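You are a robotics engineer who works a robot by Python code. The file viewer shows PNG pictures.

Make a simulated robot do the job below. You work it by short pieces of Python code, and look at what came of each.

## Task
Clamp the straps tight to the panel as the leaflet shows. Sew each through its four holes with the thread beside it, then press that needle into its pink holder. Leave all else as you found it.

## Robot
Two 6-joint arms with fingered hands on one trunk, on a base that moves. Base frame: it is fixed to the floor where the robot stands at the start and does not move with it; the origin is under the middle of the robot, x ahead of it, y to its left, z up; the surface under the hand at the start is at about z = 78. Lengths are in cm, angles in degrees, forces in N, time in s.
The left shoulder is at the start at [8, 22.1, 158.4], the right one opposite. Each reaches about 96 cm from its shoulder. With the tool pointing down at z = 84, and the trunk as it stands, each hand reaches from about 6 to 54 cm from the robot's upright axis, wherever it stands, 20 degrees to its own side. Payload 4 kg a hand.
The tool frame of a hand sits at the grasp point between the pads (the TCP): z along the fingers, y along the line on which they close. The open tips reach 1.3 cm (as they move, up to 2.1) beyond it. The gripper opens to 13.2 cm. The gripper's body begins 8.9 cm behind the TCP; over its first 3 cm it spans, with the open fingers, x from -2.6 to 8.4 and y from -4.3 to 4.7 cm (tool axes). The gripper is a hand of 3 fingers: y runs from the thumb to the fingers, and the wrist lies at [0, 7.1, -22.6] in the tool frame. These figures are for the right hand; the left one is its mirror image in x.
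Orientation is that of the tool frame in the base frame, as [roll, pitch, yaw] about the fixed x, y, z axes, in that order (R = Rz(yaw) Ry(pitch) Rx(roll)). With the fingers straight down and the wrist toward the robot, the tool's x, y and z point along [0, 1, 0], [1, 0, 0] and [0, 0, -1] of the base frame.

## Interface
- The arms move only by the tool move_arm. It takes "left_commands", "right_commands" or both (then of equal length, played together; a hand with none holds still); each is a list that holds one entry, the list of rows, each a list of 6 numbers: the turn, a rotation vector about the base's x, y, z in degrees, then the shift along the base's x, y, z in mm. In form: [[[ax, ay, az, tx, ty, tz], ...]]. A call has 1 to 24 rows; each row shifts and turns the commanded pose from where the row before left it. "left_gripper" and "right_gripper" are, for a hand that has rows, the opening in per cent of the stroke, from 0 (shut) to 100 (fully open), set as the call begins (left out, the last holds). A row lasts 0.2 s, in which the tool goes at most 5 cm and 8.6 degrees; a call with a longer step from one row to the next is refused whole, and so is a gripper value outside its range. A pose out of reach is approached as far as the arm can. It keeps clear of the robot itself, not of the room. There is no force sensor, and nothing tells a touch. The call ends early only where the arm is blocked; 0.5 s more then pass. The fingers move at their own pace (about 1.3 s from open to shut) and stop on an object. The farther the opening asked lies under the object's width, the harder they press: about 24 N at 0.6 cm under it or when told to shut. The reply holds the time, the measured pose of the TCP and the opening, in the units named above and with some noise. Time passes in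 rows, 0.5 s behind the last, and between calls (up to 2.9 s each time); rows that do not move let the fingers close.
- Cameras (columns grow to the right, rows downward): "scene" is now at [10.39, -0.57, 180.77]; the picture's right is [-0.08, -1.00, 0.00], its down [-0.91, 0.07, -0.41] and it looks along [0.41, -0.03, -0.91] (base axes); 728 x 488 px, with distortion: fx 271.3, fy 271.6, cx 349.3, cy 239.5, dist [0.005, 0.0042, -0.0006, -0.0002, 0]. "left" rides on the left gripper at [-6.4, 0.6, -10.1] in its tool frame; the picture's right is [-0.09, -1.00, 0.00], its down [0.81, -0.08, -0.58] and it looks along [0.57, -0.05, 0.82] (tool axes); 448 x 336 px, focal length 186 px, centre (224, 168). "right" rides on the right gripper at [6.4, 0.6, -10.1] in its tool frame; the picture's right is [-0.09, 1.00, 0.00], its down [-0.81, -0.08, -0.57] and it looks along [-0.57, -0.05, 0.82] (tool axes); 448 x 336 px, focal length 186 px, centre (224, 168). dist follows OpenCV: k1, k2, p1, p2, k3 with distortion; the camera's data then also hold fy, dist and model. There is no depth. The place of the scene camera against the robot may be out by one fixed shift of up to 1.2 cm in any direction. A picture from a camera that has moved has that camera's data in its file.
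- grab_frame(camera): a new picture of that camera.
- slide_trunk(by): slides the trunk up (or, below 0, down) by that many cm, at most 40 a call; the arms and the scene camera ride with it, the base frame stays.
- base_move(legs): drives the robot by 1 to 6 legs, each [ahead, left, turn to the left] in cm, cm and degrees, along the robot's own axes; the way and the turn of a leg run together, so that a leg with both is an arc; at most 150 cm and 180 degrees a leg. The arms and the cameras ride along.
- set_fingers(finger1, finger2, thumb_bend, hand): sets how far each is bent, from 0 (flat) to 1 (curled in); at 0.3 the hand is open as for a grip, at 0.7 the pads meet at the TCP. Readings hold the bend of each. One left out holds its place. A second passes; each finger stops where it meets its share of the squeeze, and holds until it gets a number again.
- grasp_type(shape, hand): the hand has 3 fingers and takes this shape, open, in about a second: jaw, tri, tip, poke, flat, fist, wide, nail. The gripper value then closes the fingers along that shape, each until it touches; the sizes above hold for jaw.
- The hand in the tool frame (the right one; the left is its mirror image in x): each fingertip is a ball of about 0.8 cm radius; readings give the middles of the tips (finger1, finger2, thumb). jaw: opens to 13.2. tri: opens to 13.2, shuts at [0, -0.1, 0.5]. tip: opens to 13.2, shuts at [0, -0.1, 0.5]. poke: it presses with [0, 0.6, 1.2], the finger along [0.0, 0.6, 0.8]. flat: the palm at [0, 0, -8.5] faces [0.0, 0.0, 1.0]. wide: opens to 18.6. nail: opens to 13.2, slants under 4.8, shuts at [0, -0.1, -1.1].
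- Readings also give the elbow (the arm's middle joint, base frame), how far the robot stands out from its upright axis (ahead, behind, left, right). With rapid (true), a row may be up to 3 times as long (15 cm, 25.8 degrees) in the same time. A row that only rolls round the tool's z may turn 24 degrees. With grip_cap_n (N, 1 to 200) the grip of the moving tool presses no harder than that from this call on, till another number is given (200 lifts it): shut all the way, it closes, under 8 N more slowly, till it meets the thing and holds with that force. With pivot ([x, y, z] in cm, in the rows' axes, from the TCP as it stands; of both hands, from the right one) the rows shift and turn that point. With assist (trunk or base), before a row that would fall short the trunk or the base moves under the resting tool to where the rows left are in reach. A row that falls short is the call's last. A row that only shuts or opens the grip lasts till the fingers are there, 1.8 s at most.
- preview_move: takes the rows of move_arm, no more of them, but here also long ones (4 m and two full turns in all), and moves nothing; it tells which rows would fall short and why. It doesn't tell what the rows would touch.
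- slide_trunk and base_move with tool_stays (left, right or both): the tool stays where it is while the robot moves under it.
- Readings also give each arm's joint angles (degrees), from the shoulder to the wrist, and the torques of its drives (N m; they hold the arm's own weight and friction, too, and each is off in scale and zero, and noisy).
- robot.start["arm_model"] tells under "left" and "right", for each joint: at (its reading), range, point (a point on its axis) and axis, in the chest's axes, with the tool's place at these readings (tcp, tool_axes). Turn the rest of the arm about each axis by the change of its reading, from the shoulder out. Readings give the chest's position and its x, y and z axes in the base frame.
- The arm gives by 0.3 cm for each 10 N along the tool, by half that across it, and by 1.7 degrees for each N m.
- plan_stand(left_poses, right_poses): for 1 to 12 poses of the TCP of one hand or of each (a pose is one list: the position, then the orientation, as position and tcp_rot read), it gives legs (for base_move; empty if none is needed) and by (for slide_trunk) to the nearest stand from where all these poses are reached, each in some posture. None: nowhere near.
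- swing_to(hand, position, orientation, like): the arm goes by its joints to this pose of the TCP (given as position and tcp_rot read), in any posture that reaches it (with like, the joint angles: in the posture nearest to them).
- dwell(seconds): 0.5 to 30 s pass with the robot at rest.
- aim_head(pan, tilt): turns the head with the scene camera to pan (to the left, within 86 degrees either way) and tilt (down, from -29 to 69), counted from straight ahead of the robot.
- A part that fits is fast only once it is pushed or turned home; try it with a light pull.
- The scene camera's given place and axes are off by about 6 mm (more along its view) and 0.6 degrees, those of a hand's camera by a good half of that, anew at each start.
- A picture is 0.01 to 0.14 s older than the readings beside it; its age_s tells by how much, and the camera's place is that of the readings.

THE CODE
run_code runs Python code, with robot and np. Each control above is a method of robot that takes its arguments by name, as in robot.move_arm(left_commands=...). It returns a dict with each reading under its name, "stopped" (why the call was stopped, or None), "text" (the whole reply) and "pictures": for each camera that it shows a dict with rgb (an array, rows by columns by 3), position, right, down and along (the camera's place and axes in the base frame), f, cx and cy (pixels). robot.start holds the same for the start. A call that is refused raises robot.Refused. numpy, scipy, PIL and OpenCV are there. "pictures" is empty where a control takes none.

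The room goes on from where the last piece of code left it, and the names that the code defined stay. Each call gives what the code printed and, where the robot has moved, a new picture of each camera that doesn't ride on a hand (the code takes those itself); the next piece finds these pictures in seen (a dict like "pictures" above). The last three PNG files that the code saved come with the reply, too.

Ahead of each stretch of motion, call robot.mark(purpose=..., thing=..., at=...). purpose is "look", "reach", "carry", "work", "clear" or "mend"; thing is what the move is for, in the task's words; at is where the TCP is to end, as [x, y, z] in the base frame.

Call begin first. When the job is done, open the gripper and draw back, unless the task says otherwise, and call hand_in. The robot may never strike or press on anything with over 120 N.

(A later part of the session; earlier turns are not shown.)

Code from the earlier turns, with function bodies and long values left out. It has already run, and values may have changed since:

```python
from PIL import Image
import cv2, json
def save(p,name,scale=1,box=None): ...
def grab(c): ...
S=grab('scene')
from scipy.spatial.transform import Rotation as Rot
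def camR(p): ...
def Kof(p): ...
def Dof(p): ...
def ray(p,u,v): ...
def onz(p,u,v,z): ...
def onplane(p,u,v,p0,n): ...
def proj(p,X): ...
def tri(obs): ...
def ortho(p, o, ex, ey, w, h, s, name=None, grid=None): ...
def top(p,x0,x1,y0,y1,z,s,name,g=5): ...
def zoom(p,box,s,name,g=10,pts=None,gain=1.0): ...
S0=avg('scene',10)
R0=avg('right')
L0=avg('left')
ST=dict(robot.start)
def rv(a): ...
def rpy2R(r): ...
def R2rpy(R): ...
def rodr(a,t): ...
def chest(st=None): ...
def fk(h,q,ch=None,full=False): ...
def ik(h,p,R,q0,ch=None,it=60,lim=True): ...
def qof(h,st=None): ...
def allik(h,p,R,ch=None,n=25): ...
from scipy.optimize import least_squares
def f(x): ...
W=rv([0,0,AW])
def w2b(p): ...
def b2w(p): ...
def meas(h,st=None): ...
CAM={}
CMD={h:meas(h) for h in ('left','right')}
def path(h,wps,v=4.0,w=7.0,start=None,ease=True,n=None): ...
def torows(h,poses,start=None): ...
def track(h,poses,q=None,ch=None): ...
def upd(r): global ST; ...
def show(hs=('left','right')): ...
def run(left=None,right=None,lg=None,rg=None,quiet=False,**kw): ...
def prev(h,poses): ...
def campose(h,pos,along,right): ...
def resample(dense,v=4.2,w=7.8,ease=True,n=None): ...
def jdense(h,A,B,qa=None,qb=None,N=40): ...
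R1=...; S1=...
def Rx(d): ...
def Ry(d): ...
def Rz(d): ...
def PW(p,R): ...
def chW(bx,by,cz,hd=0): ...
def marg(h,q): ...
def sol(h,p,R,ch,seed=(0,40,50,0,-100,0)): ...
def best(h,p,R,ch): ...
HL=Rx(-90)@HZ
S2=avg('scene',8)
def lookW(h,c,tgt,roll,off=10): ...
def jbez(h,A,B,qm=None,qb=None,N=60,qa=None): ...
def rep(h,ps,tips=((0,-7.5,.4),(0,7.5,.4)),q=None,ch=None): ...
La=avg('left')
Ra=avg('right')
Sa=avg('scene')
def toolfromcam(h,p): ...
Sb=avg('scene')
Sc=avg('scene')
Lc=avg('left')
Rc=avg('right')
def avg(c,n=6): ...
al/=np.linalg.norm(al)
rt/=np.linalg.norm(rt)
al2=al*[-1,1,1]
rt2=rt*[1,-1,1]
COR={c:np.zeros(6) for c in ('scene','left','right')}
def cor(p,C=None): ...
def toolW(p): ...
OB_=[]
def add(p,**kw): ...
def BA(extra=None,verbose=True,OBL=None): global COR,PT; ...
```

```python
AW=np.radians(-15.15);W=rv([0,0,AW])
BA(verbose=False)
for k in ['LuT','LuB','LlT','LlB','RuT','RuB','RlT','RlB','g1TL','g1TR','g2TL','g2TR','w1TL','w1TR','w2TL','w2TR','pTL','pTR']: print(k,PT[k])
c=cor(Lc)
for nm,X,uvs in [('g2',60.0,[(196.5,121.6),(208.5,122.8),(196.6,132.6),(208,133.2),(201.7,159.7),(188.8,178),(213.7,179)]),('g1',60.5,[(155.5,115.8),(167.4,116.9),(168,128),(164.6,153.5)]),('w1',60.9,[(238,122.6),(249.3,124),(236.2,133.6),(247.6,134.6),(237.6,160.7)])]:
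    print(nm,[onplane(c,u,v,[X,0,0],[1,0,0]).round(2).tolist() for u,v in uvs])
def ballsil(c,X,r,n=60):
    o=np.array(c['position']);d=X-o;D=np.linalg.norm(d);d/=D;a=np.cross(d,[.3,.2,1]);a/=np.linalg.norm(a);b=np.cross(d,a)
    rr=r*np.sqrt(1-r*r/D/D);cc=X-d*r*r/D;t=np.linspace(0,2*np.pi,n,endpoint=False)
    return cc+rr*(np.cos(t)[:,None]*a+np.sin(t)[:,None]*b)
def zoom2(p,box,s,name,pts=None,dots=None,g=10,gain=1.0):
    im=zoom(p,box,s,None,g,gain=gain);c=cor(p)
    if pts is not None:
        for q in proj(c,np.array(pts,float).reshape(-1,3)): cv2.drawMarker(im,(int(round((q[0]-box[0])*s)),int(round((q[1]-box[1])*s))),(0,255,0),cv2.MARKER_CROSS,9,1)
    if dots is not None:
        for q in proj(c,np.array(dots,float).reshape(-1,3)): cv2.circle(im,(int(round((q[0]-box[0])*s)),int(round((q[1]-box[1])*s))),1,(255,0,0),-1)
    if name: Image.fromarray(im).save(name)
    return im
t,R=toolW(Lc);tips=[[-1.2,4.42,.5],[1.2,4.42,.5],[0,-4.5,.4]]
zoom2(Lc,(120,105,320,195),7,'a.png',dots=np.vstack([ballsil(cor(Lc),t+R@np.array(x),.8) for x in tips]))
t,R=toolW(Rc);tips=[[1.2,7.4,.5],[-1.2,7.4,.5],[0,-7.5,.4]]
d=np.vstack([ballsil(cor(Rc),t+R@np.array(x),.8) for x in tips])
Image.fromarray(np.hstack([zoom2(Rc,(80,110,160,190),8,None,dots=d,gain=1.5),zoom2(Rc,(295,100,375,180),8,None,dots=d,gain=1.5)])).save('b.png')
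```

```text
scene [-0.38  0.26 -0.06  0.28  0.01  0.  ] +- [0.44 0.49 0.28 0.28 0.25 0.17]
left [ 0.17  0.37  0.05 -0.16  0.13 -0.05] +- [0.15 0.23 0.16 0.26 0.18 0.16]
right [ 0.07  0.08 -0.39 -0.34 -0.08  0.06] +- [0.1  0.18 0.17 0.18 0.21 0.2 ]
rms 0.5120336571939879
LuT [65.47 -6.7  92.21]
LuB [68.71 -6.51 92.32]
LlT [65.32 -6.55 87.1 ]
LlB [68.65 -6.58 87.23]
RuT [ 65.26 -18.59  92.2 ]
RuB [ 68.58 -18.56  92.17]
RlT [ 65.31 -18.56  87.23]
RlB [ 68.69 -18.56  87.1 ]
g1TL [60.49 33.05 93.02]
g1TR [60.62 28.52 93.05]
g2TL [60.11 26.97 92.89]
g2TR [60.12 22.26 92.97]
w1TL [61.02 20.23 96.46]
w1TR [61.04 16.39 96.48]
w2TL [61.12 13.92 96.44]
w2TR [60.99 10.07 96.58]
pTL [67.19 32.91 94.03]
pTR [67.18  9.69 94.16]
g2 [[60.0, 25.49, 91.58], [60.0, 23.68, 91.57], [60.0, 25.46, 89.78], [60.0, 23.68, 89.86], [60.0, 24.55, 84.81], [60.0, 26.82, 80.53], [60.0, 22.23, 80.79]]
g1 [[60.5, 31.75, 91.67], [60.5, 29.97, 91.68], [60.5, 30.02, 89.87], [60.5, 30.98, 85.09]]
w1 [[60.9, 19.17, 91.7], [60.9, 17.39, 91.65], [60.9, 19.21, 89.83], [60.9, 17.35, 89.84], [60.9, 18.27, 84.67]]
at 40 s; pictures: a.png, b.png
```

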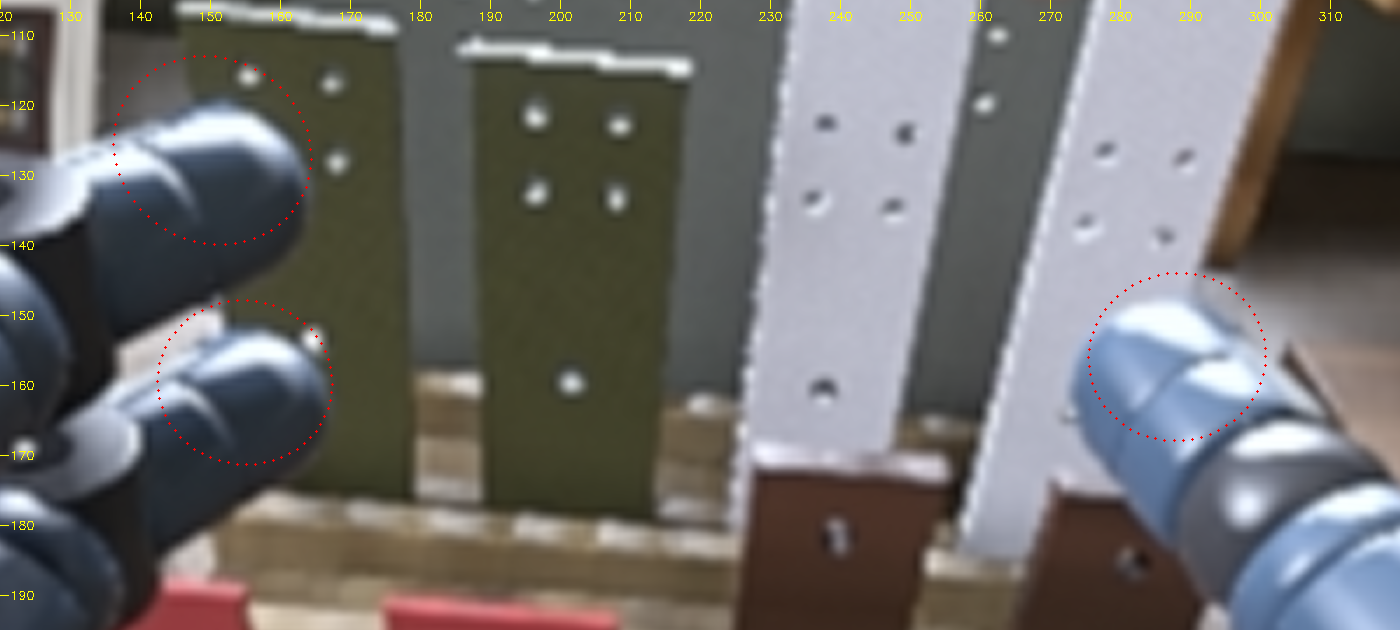

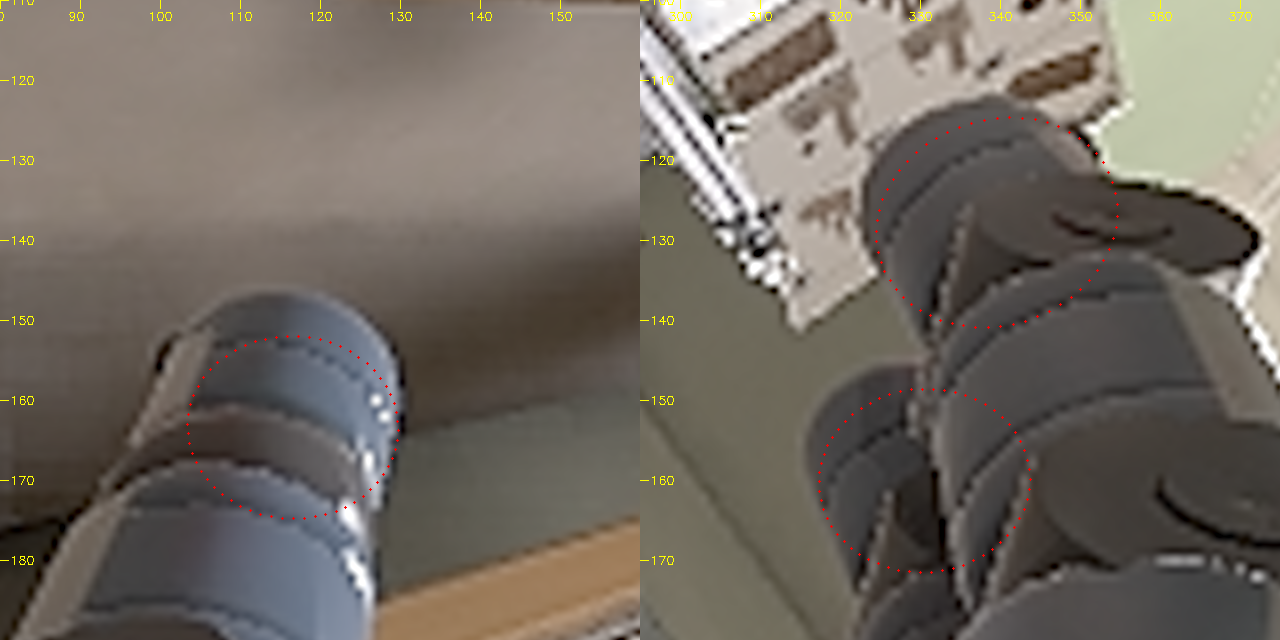

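```python
zoom(L0,(160,0,380,170),6,'a.png')
zoom(Lc,(100,170,320,320),6,'b.png')
Lm=dict(L0);Lm['rgb']=L0['rgb'][:,::-1].copy()
Image.fromarray(np.vstack([np.hstack([zoom(p,(50,130,150,240),5,None,gain=1.3),zoom(p,(305,100,415,210),5,None,gain=1.3)]) for p in (R0,Lm)])).save('c.png')
```

```text
at 40 s; pictures: a.png, b.png, c.png
```

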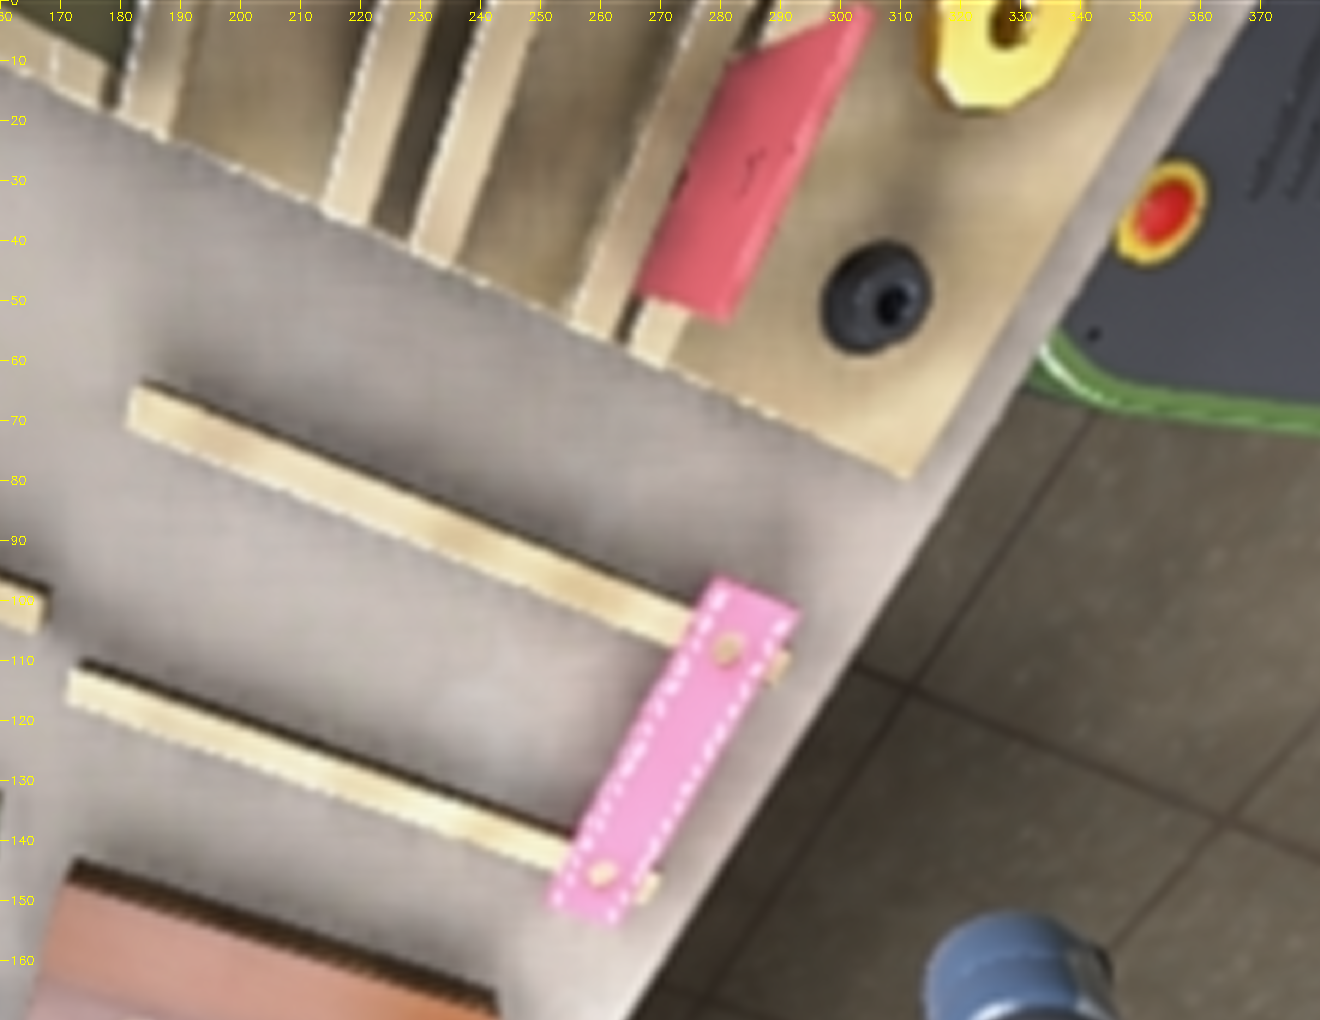

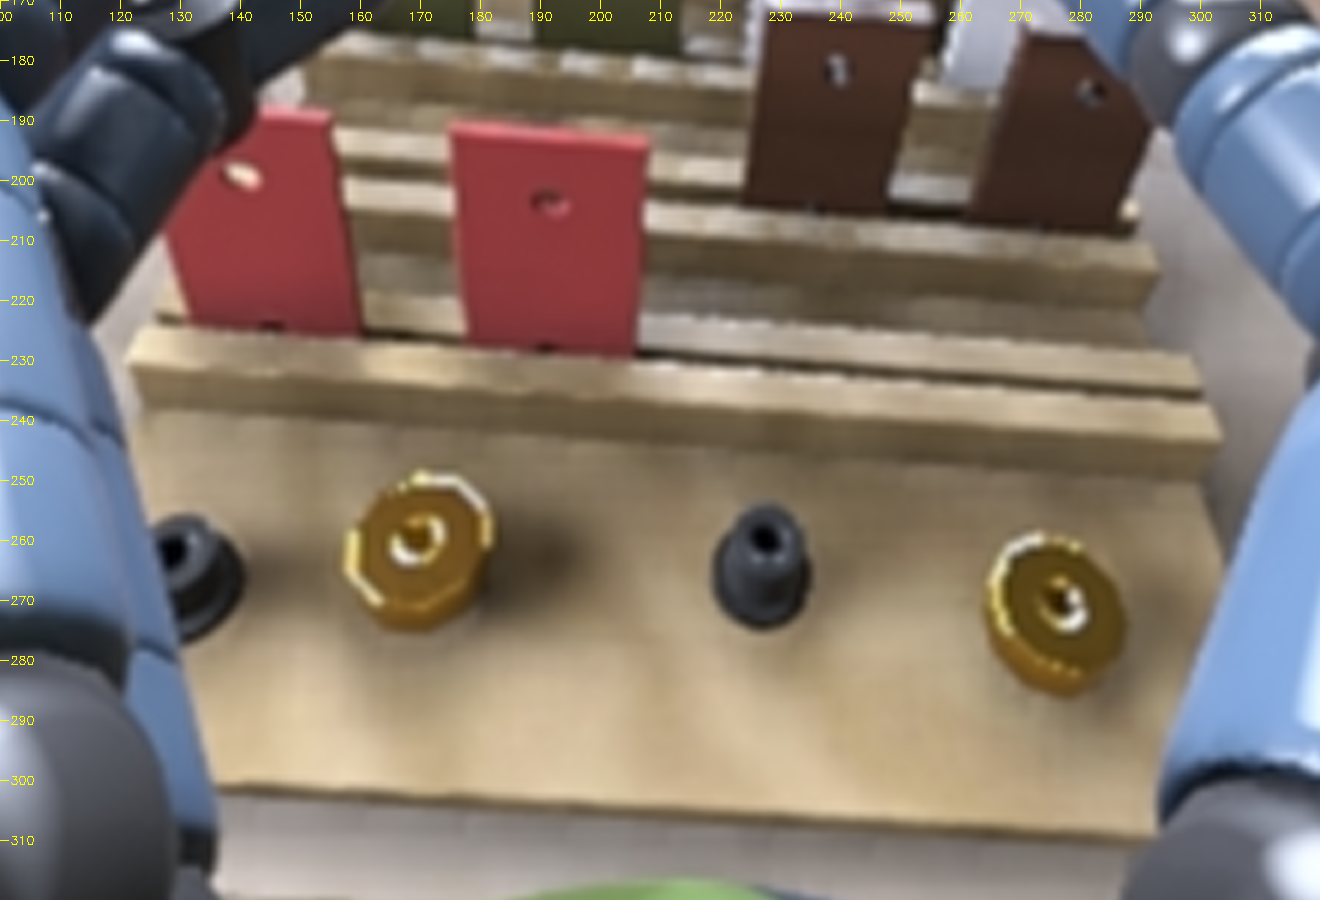

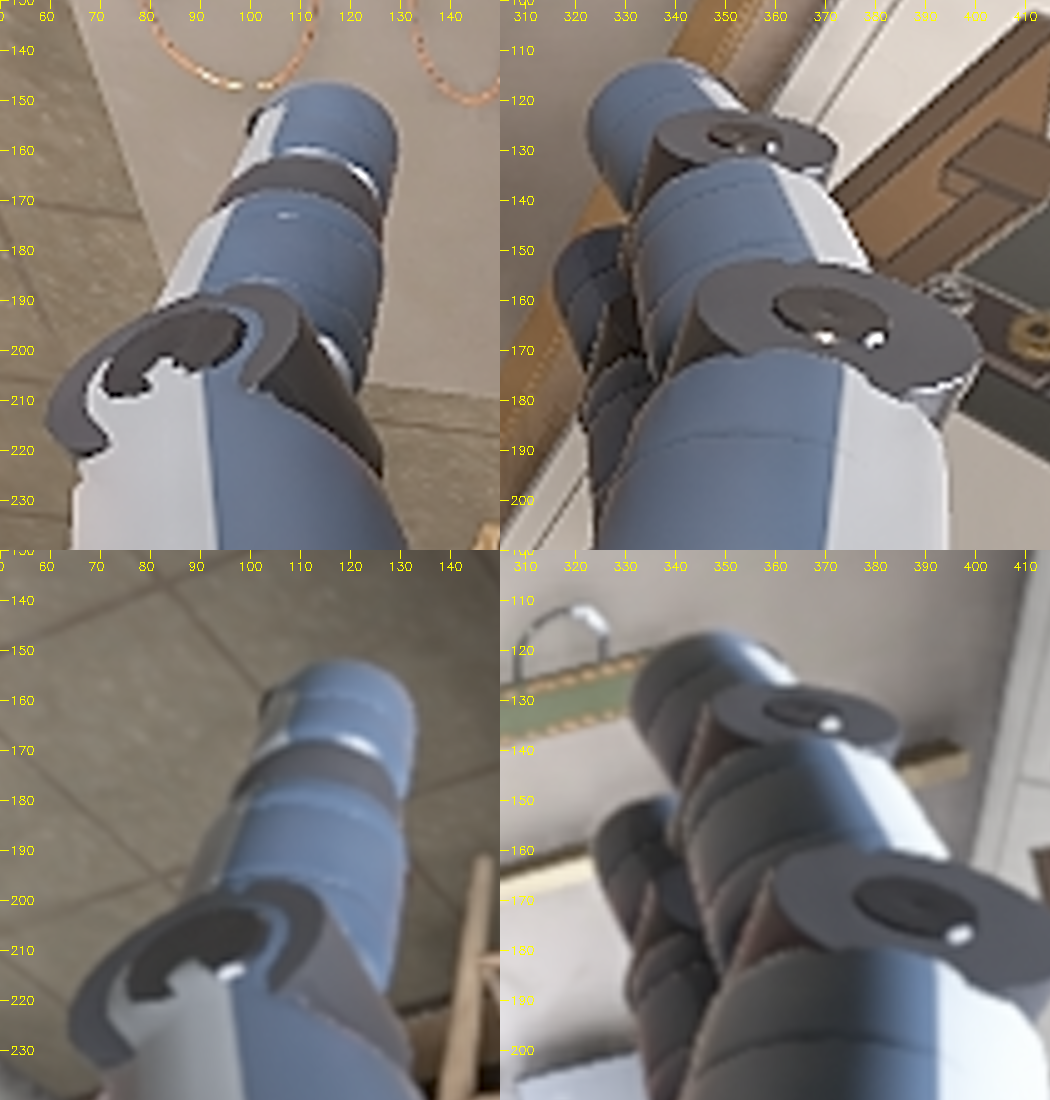

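```python
add(L0,c1=(308.5,50.5),n1=(328,3.5),r1TR=(304,1,1),railF=(271,61.5),railB=(265,58.5),rackFL=(311,79.5))
add(Lc,c1=(128.6,261.7),n1=(169.6,259.8),c2=(227.6,259.6),n2=(276.8,270.5),railF=(121.3,231),railB=(123.5,224.5),railFR=(303.7,243.3))
add(Sc,c1=(225.0,272.7,.7),n1=(238,269.7),c2=(259.5,268,.7),n2=(276.7,268.3),railFR=(290,257.5,.7))
add(S0,c1=(294.6,256.6,.7),n1=(306,256.5),c2=(323.8,259.2,.7),n2=(338.3,263.5),rackFL=(286.3,263.5))
TIPOBS={'right':[([0,-7.52,.4],146.6,129.7,1),([1.2,7.42,.5],112,322.4,-1),([-1.2,7.42,.5],145.5,315.6,-1)],
        'left':[([0,-7.52,.4],152.2,447-133.3,-1),([-1.2,7.42,.5],116.2,447-331.2,1),([1.2,7.42,.5],149.8,447-323.6,1)]}
def camT(h,C=None):
    x=(C or COR)[h];R=CAM[h][1];q=dict(f=186.3,cx=224.,cy=168.,position=CAM[h][0]+R@x[:3]);q['right'],q['down'],q['along']=(R@rv(np.radians(x[3:]))).T
    return q
def tipres(C):
    out={}
    for h in TIPOBS:
        c=camT(h,C);r=[]
        for X,vt,ui,sg in TIPOBS[h]:
            uv=proj(c,ballsil(c,np.array(X),.8,240));r+=[uv[:,1].min()-vt,((uv[:,0].max() if sg>0 else uv[:,0].min())-ui)*(1 if h=='right' else -1)]
        out[h]=np.array(r)
    return out
def extra(C,P):
    t=tipres(C);return np.r_[(t['left']-t['right'])/0.5,(t['left']+t['right'])/2/1.5]
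BA(extra);print(tipres(COR))
```

```text
scene [-0.22  0.32 -0.45  0.44 -0.02  0.08] +- [0.38 0.45 0.15 0.25 0.21 0.13]
left [ 0.37  0.03 -0.29 -0.27 -0.04 -0.11] +- [0.05 0.08 0.05 0.2  0.08 0.1 ]
right [ 0.14  0.35 -0.6  -0.52 -0.07 -0.11] +- [0.08 0.07 0.06 0.13 0.18 0.12]
rms 0.5335673569221854
JFL [64.75 -0.71 79.46] +- [0.13 0.16 0.17] []
JFR [ 64.77 -24.64  79.54] +- [0.1  0.12 0.16] []
LlB [68.72 -6.73 87.57] +- [0.06 0.05 0.11] []
LlT [65.39 -6.71 87.44] +- [0.06 0.05 0.1 ] [('r', [1.5, 0.3])]
LpBR [70.81 -8.67 94.52] +- [0.07 0.05 0.12] []
LpFL [68.75 -4.85 94.44] +- [0.1  0.1  0.09] []
LpFR [68.87 -8.68 94.41] +- [0.09 0.1  0.09] []
LuB [68.81 -6.64 92.68] +- [0.17 0.15 0.11] [('r', [0.1, 0.9])]
LuT [65.55 -6.85 92.57] +- [0.16 0.15 0.1 ] [('r', [0.4, 1.1])]
RlB [ 68.79 -18.72  87.44] +- [0.05 0.06 0.08] []
RlT [ 65.39 -18.73  87.56] +- [0.05 0.07 0.08] []
RpBR [ 70.78 -20.63  94.39] +- [0.05 0.08 0.08] []
RpFL [ 68.75 -16.87  94.42] +- [0.05 0.07 0.08] []
RpFR [ 68.79 -20.74  94.39] +- [0.05 0.07 0.07] []
RuB [ 68.67 -18.7   92.52] +- [0.05 0.08 0.09] []
RuT [ 65.34 -18.75  92.55] +- [0.05 0.07 0.07] []
b1TL [54.81 20.19 87.05] +- [0.22 0.07 0.2 ] []
b1TR [54.62 16.13 87.27] +- [0.2  0.08 0.18] []
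b2TL [54.94 13.82 86.88] +- [0.23 0.1  0.19] []
c1 [44.29 31.12 80.29] +- [0.06 0.06 0.14] []
c2 [45.42 19.4  80.16] +- [0.28 0.08 0.51] []
g1TL [60.64 33.07 93.35] +- [0.22 0.12 0.14] []
g1TR [60.78 28.5  93.38] +- [0.25 0.1  0.14] []
g2TL [60.26 26.94 93.23] +- [0.22 0.09 0.14] []
g2TR [60.25 22.19 93.31] +- [0.21 0.07 0.13] []
hL [59.81  2.95 81.38] +- [0.12 0.15 0.16] []
hR [ 59.74 -27.99  81.63] +- [0.09 0.18 0.26] []
n1 [44.91 26.52 80.2 ] +- [0.06 0.05 0.14] []
n2 [44.54 13.31 80.09] +- [0.14 0.1  0.26] []
pTL [67.34 32.92 94.38] +- [0.18 0.11 0.13] []
pTR [67.29  9.59 94.52] +- [0.14 0.16 0.16] []
r1TR [49.49 28.83 87.37] +- [0.08 0.05 0.11] []
r2TL [49.64 26.55 87.11] +- [0.26 0.11 0.29] []
r2TR [49.67 22.52 87.2 ] +- [0.24 0.07 0.25] []
rackFL [41.16 33.86 78.55] +- [0.14 0.07 0.31] []
railB [49.13 33.84 80.6 ] +- [0.06 0.06 0.15] []
railF [48.22 33.83 80.39] +- [0.06 0.07 0.15] []
railFR [48.31  8.8  80.5 ] +- [0.22 0.18 0.32] []
w1TL [61.1  20.14 96.84] +- [0.23 0.07 0.1 ] []
w1TR [61.12 16.29 96.87] +- [0.22 0.08 0.1 ] []
w2TL [61.19 13.81 96.83] +- [0.22 0.09 0.1 ] []
w2TR [61.06  9.95 96.98] +- [0.17 0.09 0.09] []
{'right': array([ 0.91,  0.2 , -1.07, -0.24, -0.79, -0.4 ]), 'left': array([ 0.67,  0.17, -1.08, -0.16, -0.58, -0.55])}
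at 40 s; pictures: none, as the robot has not moved
```

```python
def sync(hs=('left','right')):
    for h in hs:
        p=grab(h);CMD[h]=toolfromcam(h,p)
def now(h):
    t,R=toolfromcam(h,grab(h));return b2w(t),W.T@R
def rerr(R,R0): return np.degrees(Rot.from_matrix(R@R0.T).as_rotvec())
def show(hs=('left','right')):
    for h in hs:
        p,R=now(h);c=CMD[h]
        print(h,'W',p,'err',p-b2w(c[0]),'rot err',rerr(R,W.T@c[1]),'gap',ST[h+'_finger_gap'],'q',qof(h))
def mark(pu,th,p): robot.mark(purpose=pu,thing=th,at=[round(float(x),1) for x in w2b(p)])
def pct(g): return float(np.clip(g/13.2*100,0,100))
def mv(h,wps,g=None,v=4.2,w=7.8,dosync=True,hold=0,check=True,**kw):
    if dosync: sync([h])
    ps=path(h,[PW(*x) for x in wps],v=v,w=w);ps+=[ps[-1]]*hold
    if check:
        Q,E=track(h,ps);assert E.max()<0.3,(Q,E)
    return run(**{h:ps,('lg' if h=='left' else 'rg'):None if g is None else pct(g)},**kw)
mark('reach','first backing strip',(55.5,31.05,91.3))
r=mv('left',[((55.5,31.05,91.3),HL)],g=5.0,v=3)
r=upd(robot.slide_trunk(by=-26,tool_stays='both'));print(r['text'][-420:]);show()
L1=avg('left');Sd=avg('scene');Rd=avg('right')
zoom2(L1,(100,40,400,260),4.5,'a.png',pts=[PT[k] for k in PT])
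print(ST['left_fingertips'])
```

```text
t 42.3
left W [55.65 30.94 91.05] err [ 0.15 -0.11 -0.25] rot err [0.1  0.06 0.  ] gap 4.8 q [ 48.3   1.4  62.7  90.5 -89.3 -26.1]
 25.9, 0.0, 116.6, 31.9, -110.2, -118.3]
right_joint torques: [-0.5, 13.47, -0.69, 8.34, -0.09, -0.06, 0.05]
right_elbow: [18.92, -45.03, 89.14]
trunk travel left (down, up): [-46.1, 37.9]
robot x, y, heading: [0.32, -10.1, -14.5]
stands out: [64.2, 29.0, 53.7, 43.5]
chest position: [0.55, -10.22, 121.04]
chest axes: [[0.969, -0.2469, -0.0021], [0.2469, 0.969, 0.0], [0.002, -0.0006, 1.0]]
head pan, tilt: [-4.5, 65.5]
left W [55.58 31.04 91.12] err [ 0.08 -0.01 -0.18] rot err [ 0.2   0.1  -0.11] gap 4.8 q [ 48.4  -5.3 114.9  89.9 -89.3  19.4]
right W [ 60.61 -32.16  97.14] err [-0.07  0.15  0.09] rot err [ 0.01  0.02 -0.11] gap 13.2 q [  21.6   25.9  116.6   31.9 -110.2 -118.3]
[[-1.16, 3.13, 0.61], [1.16, 3.24, 0.61], [0.0, -3.48, 0.43]]
at 47 s; pictures: scene, a.png
```

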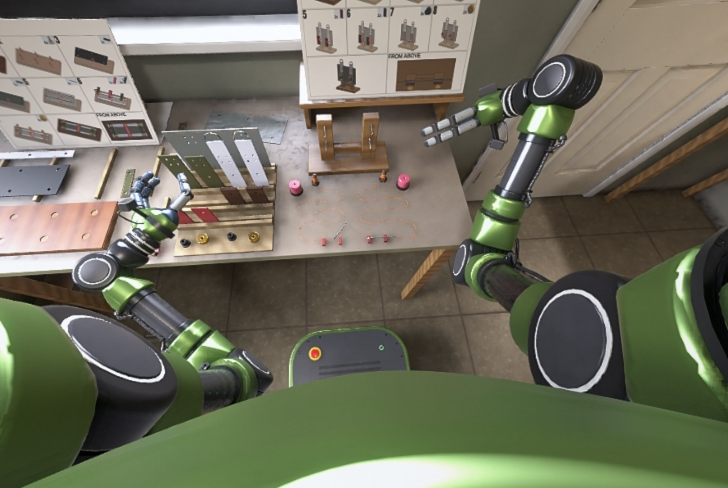

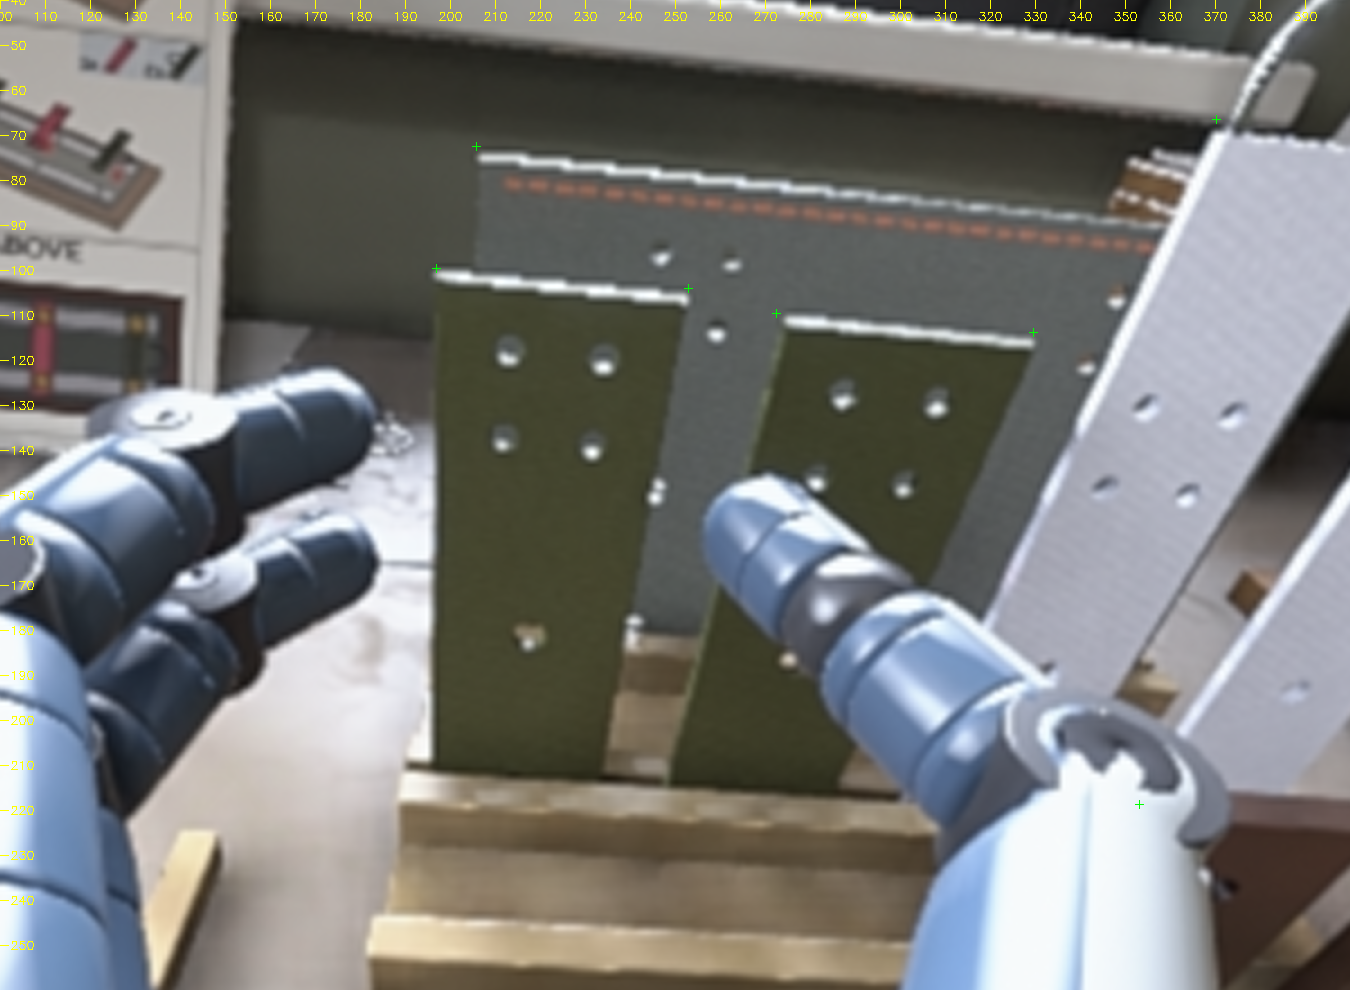

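```python
zoom(L1,(185,90,340,225),8,'a.png',gain=1.3)
zoom(Sd,(150,115,290,260),8,'b.png',gain=1.2)
zoom(Sd,(280,100,420,200),9,'c.png',gain=1.2)
```

```text
at 47 s; pictures: a.png, b.png, c.png
```

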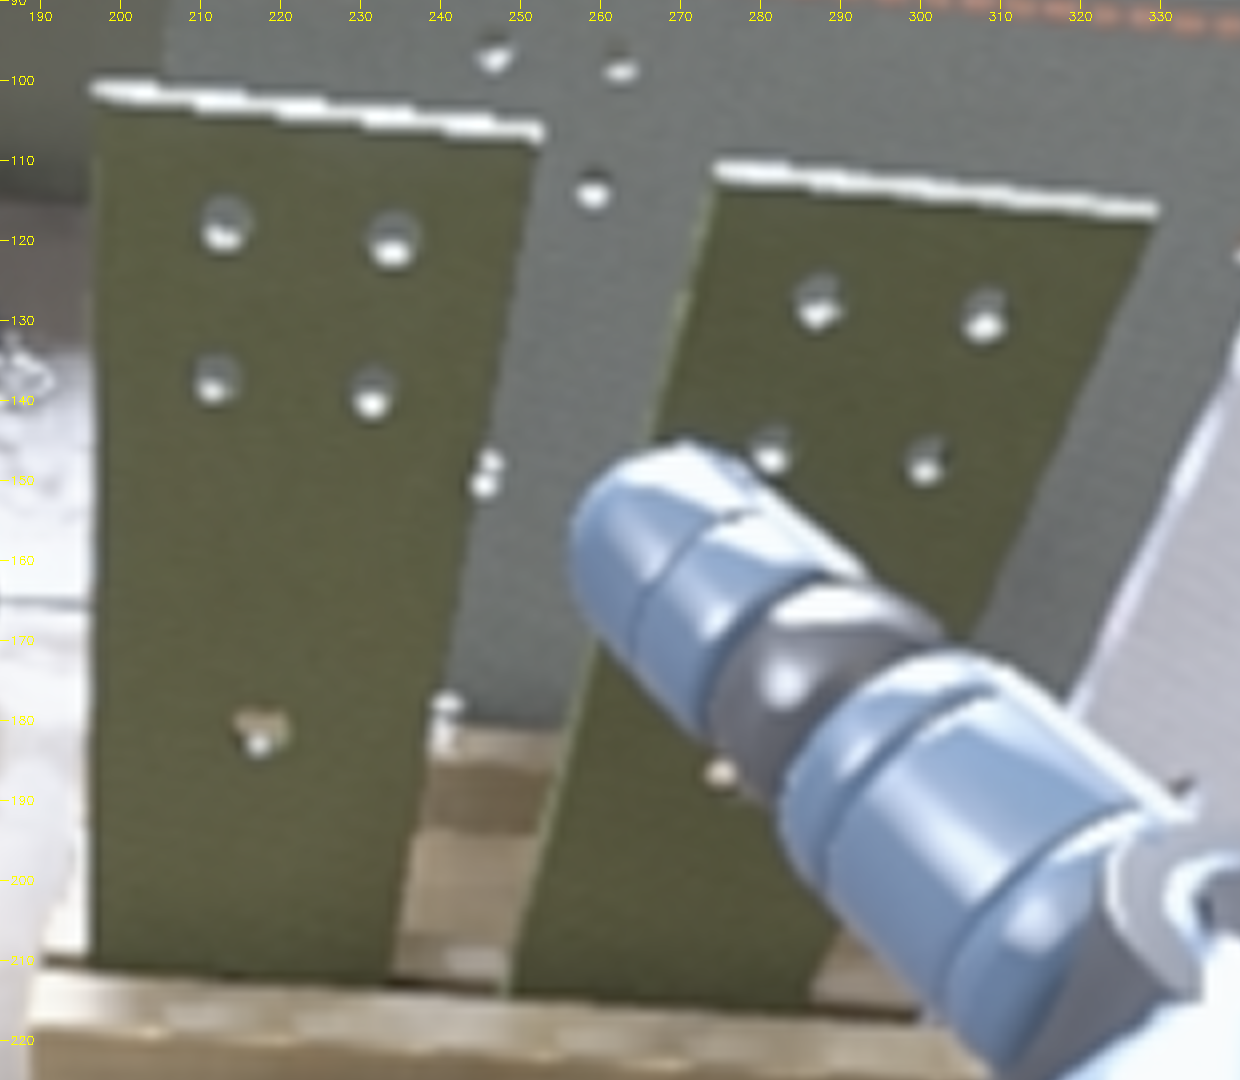

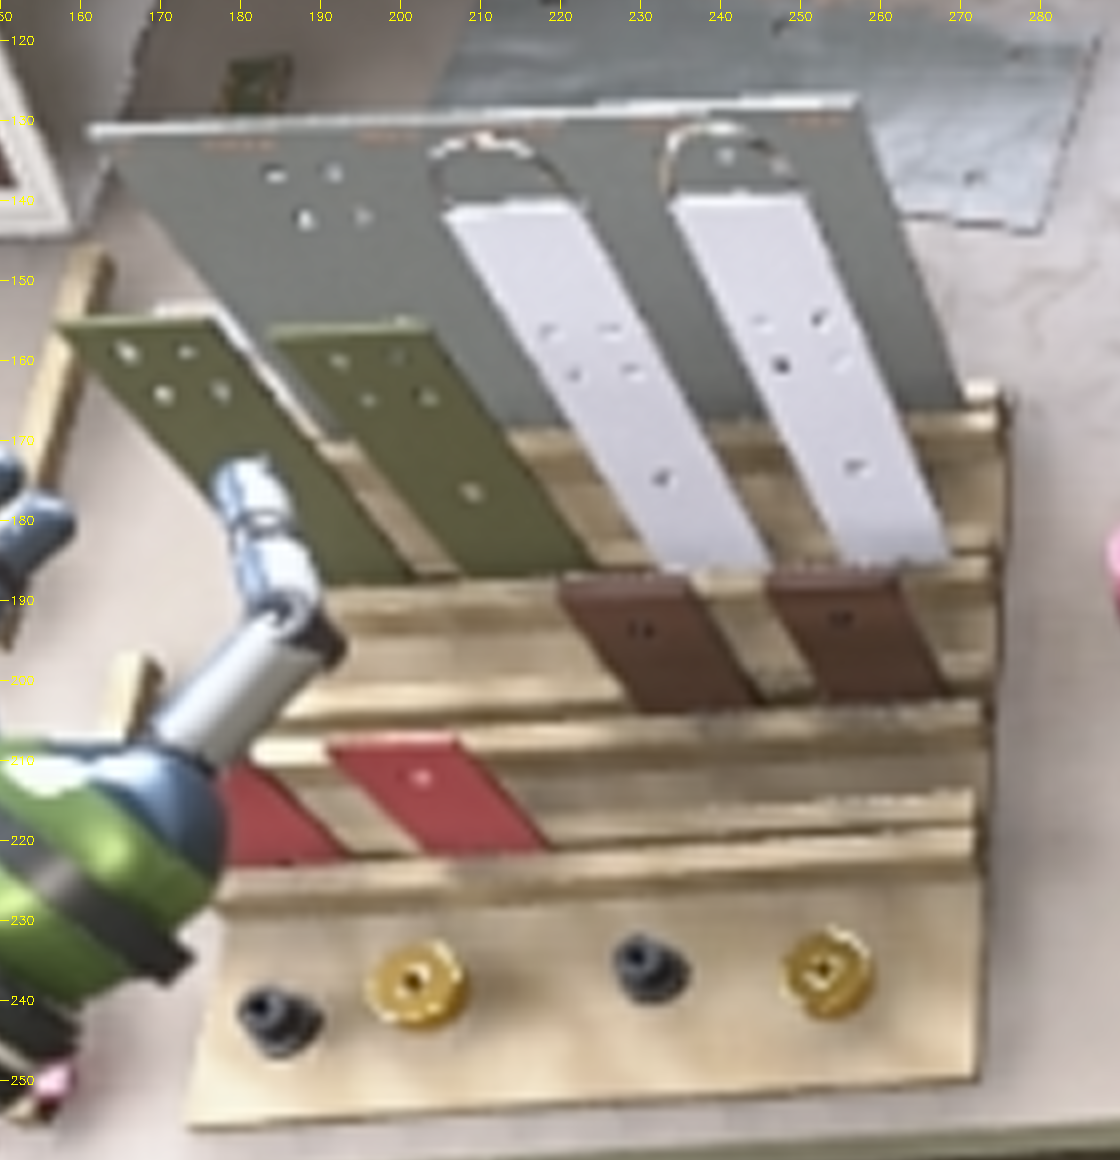

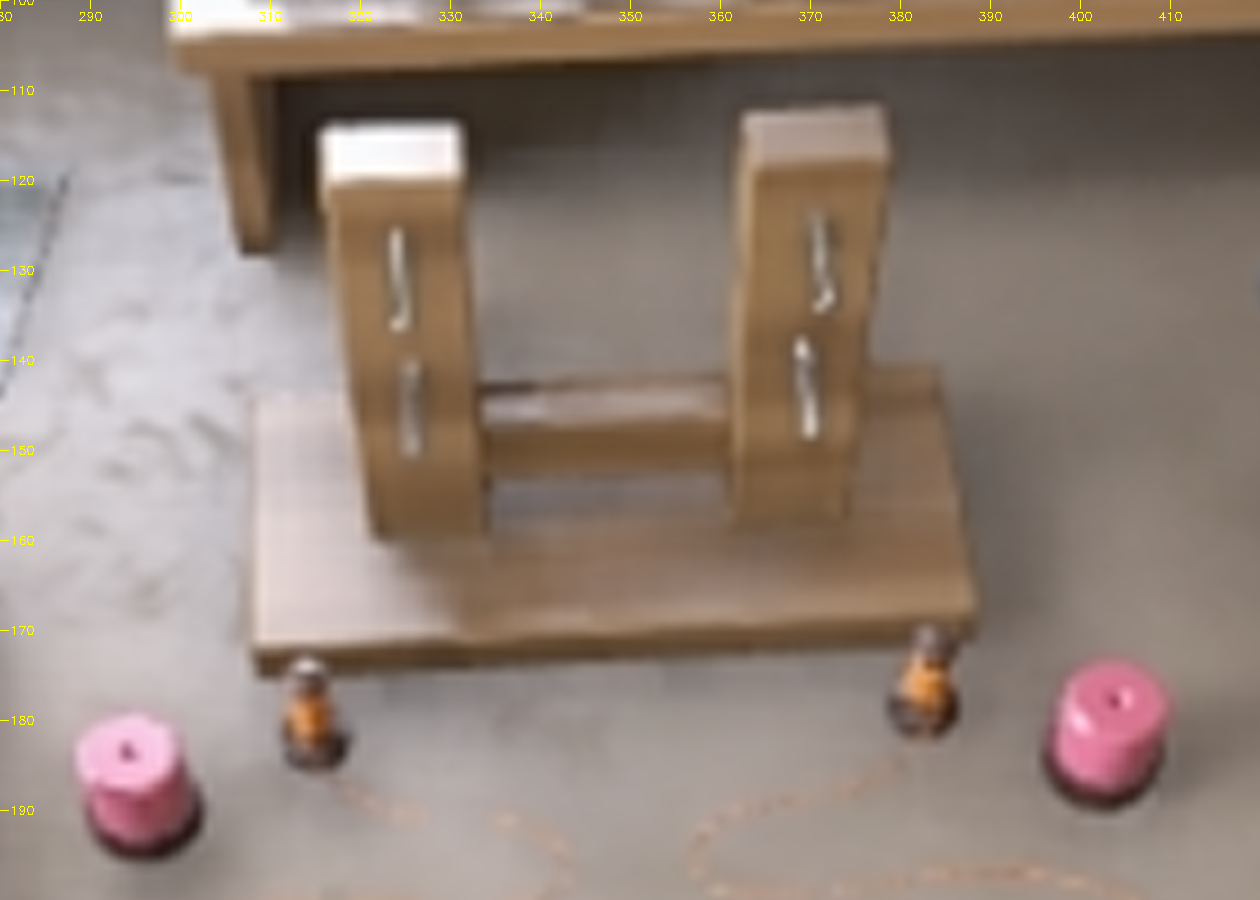

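```python
add(L1,g1TL=(196.7,101),g1TR=(252.7,106.4),g2TL=(274.3,111),g2TR=(329.8,116.2),pTL=(206.3,74.8),w1TL=(370.5,69.3,.8),
 g1a=(213.2,117.8),g1b=(234.3,119.8),g1c=(212,137),g1d=(231.7,139),g1u=(217.7,181.3),g2a=(287.2,127.5),g2b=(308.1,129.3),g2d=(300.8,147.6),
 w1a=(354.7,130),w1b=(374,132.3),w1c=(345.2,148),w1d=(364,149.7),pa=(246.8,96.5),pb=(262.6,98),pd=(259.1,113.4))
add(Lc,g1a=(155.5,115.4),g1b=(167.4,116.5),g1d=(168,127.6),g1u=(164.6,153.1),g2a=(196.5,121.3),g2b=(208.5,122.4),g2c=(196.6,132.2),g2d=(208,132.9),g2u=(201.7,159.3),
 w1a=(238,122.8),w1b=(249.3,124),w1c=(236.2,133.8),w1d=(247.6,134.8),w1u=(237.6,161),pa=(186.1,102.2),pb=(196.2,103.3),r2u=(191.7,203.7),b1u=(239.5,181.5),b2u=(282,185))
add(Sd,g1TL=(157.3,155.6),g1TR=(176.8,154.8),g2TL=(183.6,156.5),g2TR=(203.7,155.4),pTL=(161,131.4),pTR=(257.2,127.4),w1TL=(205.3,141.3),w1TR=(222.3,140.5),w2TL=(233.5,140.2),w2TR=(250.7,139.6),
 g1a=(165.7,159),g1b=(173.4,158.9),g1c=(170.4,164.3),g1d=(177.7,164),g2a=(192.3,160),g2c=(196,165),g2d=(203.6,164.8),g2u=(209,176.5),w1a=(218.3,156.4),w1b=(226.2,156.3),w1c=(221.6,162),w1d=(228.7,161.3),w1u=(232.7,174.8),
 pa=(184.3,136.8),pb=(191.8,136.6),pc=(188.2,142.3),pd=(195.5,142),r2u=(202.7,212.1),b1u=(230.2,193.7),b2u=(255.3,192.3),
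 c1=(182.7,240.7),n1=(201.6,237.7),c2=(229.5,234.4),n2=(252.9,236.1),rackFL=(173,256),railFR=(272,221.7),
 LuT=(324.3,135.3),LuB=(324.2,125.8,.7),LlT=(325.6,149.6),LlB=(325.7,140.5,.7),RuT=(371.6,133.1),RuB=(370.8,124,.7),RlT=(370,147.6),RlB=(369.2,138.2,.7),
 LpFL=(316,120),LpFR=(331.5,119.3),LpBR=(331,113.5),RpFL=(363.3,118.2),RpFR=(379,117.4),RpBR=(378,111.4),JFL=(308,172.3),JFR=(388.5,167.8),hL=(294.1,183.4),hR=(403.7,177.7))
BA(extra)
```

```text
scene [-0.92  0.47 -0.47  0.47  0.36  0.11] +- [0.17 0.15 0.07 0.09 0.09 0.09]
left [ 0.35 -0.1  -0.29 -0.69 -0.01 -0.25] +- [0.05 0.05 0.05 0.08 0.07 0.07]
right [ 0.18  0.33 -0.6  -0.47 -0.17 -0.11] +- [0.07 0.06 0.05 0.12 0.16 0.12]
rms 0.5424962579471829
JFL [64.72 -0.77 79.42] +- [0.12 0.11 0.15] []
JFR [ 64.74 -24.66  79.51] +- [0.1  0.11 0.15] []
LlB [68.72 -6.7  87.5 ] +- [0.05 0.05 0.1 ] []
LlT [65.39 -6.67 87.42] +- [0.06 0.04 0.09] [('r', [1.7, 0.5])]
LpBR [70.84 -8.64 94.44] +- [0.06 0.04 0.1 ] []
LpFL [68.76 -4.8  94.37] +- [0.09 0.08 0.08] []
LpFR [68.87 -8.65 94.33] +- [0.08 0.08 0.08] []
LuB [68.8  -6.64 92.57] +- [0.14 0.12 0.1 ] []
LuT [65.47 -6.72 92.54] +- [0.12 0.11 0.09] [('r', [1.0, 1.0])]
RlB [ 68.78 -18.71  87.39] +- [0.05 0.06 0.08] []
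RlT [ 65.38 -18.7   87.52] +- [0.05 0.06 0.07] []
RpBR [ 70.78 -20.62  94.35] +- [0.05 0.07 0.07] []
RpFL [ 68.76 -16.82  94.37] +- [0.05 0.06 0.07] []
RpFR [ 68.79 -20.71  94.34] +- [0.05 0.06 0.06] []
RuB [ 68.68 -18.69  92.46] +- [0.05 0.07 0.08] []
RuT [ 65.35 -18.7   92.52] +- [0.05 0.06 0.07] []
b1TL [54.7  20.2  87.05] +- [0.21 0.07 0.2 ] []
b1TR [54.5  16.15 87.3 ] +- [0.2  0.08 0.18] []
b1u [54.28 18.24 85.6 ] +- [0.22 0.07 0.2 ] []
b2TL [54.82 13.85 86.92] +- [0.23 0.1  0.19] []
b2u [54.27 11.88 85.65] +- [0.18 0.08 0.16] []
c1 [44.29 31.18 80.12] +- [0.06 0.05 0.1 ] [('s', [-0.5, -0.8])]
c2 [45.27 19.4  80.31] +- [0.15 0.06 0.25] []
g1TL [60.65 33.1  93.23] +- [0.15 0.06 0.07] []
g1TR [60.72 28.52 93.22] +- [0.13 0.05 0.06] []
g1a [60.54 31.71 92.01] +- [0.19 0.06 0.09] []
g1b [60.5  29.91 92.02] +- [0.16 0.05 0.08] []
g1c [60.59 31.7  90.2 ] +- [0.22 0.06 0.12] []
g1d [60.46 29.93 90.23] +- [0.18 0.05 0.1 ] []
g1u [59.93 30.82 85.65] +- [0.26 0.06 0.21] []
g2TL [60.07 26.86 93.21] +- [0.12 0.05 0.06] []
g2TR [60.18 22.2  93.19] +- [0.1  0.05 0.05] []
g2a [60.03 25.44 91.94] +- [0.13 0.05 0.07] []
g2b [60.01 23.64 91.96] +- [0.16 0.07 0.07] []
g2c [60.04 25.43 90.11] +- [0.26 0.09 0.17] []
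g2d [60.06 23.63 90.15] +- [0.13 0.06 0.07] []
g2u [60.39 24.58 84.93] +- [0.36 0.11 0.28] []
hL [59.76  2.91 81.28] +- [0.11 0.11 0.15] []
hR [ 59.66 -28.11  81.36] +- [0.08 0.12 0.18] []
n1 [44.92 26.57 80.01] +- [0.06 0.04 0.09] []
n2 [44.4  13.33 80.27] +- [0.1  0.07 0.19] []
pTL [67.35 32.92 94.15] +- [0.14 0.06 0.07] []
pTR [67.25  9.67 94.38] +- [0.13 0.11 0.14] []
pa [67.07 28.27 92.38] +- [0.2  0.06 0.08] []
pb [67.06 26.46 92.38] +- [0.18 0.06 0.07] []
pd [67.13 26.46 90.57] +- [0.2  0.07 0.09] []
r1TR [49.52 28.87 87.27] +- [0.08 0.05 0.1 ] []
r2TL [49.52 26.53 87.16] +- [0.26 0.1  0.28] []
r2TR [49.54 22.52 87.27] +- [0.23 0.07 0.25] []
r2u [49.43 24.51 85.33] +- [0.26 0.09 0.29] []
rackFL [41.08 33.95 78.32] +- [0.09 0.06 0.16] []
railB [49.13 33.92 80.43] +- [0.06 0.05 0.12] []
railF [48.22 33.91 80.22] +- [0.06 0.06 0.12] []
railFR [48.33  8.7  80.37] +- [0.13 0.09 0.18] []
w1TL [60.99 20.2  96.73] +- [0.1  0.06 0.05] []
w1TR [60.91 16.36 96.84] +- [0.16 0.06 0.08] []
w1a [60.66 19.18 92.04] +- [0.11 0.07 0.06] []
w1b [60.65 17.37 92.  ] +- [0.1  0.07 0.05] []
w1c [60.59 19.2  90.23] +- [0.11 0.07 0.06] []
w1d [60.57 17.38 90.25] +- [0.11 0.08 0.06] []
w1u [60.31 18.29 85.29] +- [0.27 0.08 0.21] []
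w2TL [60.96 13.9  96.8 ] +- [0.16 0.07 0.08] []
w2TR [60.91 10.02 96.91] +- [0.14 0.07 0.08] [('s', [-0.4, -0.8])]
at 47 s; pictures: none, as the robot has not moved
```

```python
mark('reach','first backing strip',(60,31.15,91.1))
r=mv('left',[((58.7,31.15,91.1),HL)],v=1.5)
r=mv('left',[((59.98,31.15,91.1),HL)],v=0.5)
L2=avg('left');zoom2(L2,(120,60,340,260),5,'a.png',pts=[PT[k] for k in PT],gain=1.3)
```

```text
t 48.3
left W [58.7  31.03 91.08] err [-0.   -0.12 -0.02] rot err [ 0.21  0.05 -0.11] gap 4.8 q [ 44.6  -2.  111.3  88.7 -85.7  19. ]
t 49.6
left W [60.   31.25 91.14] err [0.02 0.1  0.04] rot err [-0.38  0.07  0.01] gap 4.8 q [ 43.4  -0.5 109.6  88.5 -84.5  19.3]
at 50 s; pictures: scene, a.png
```

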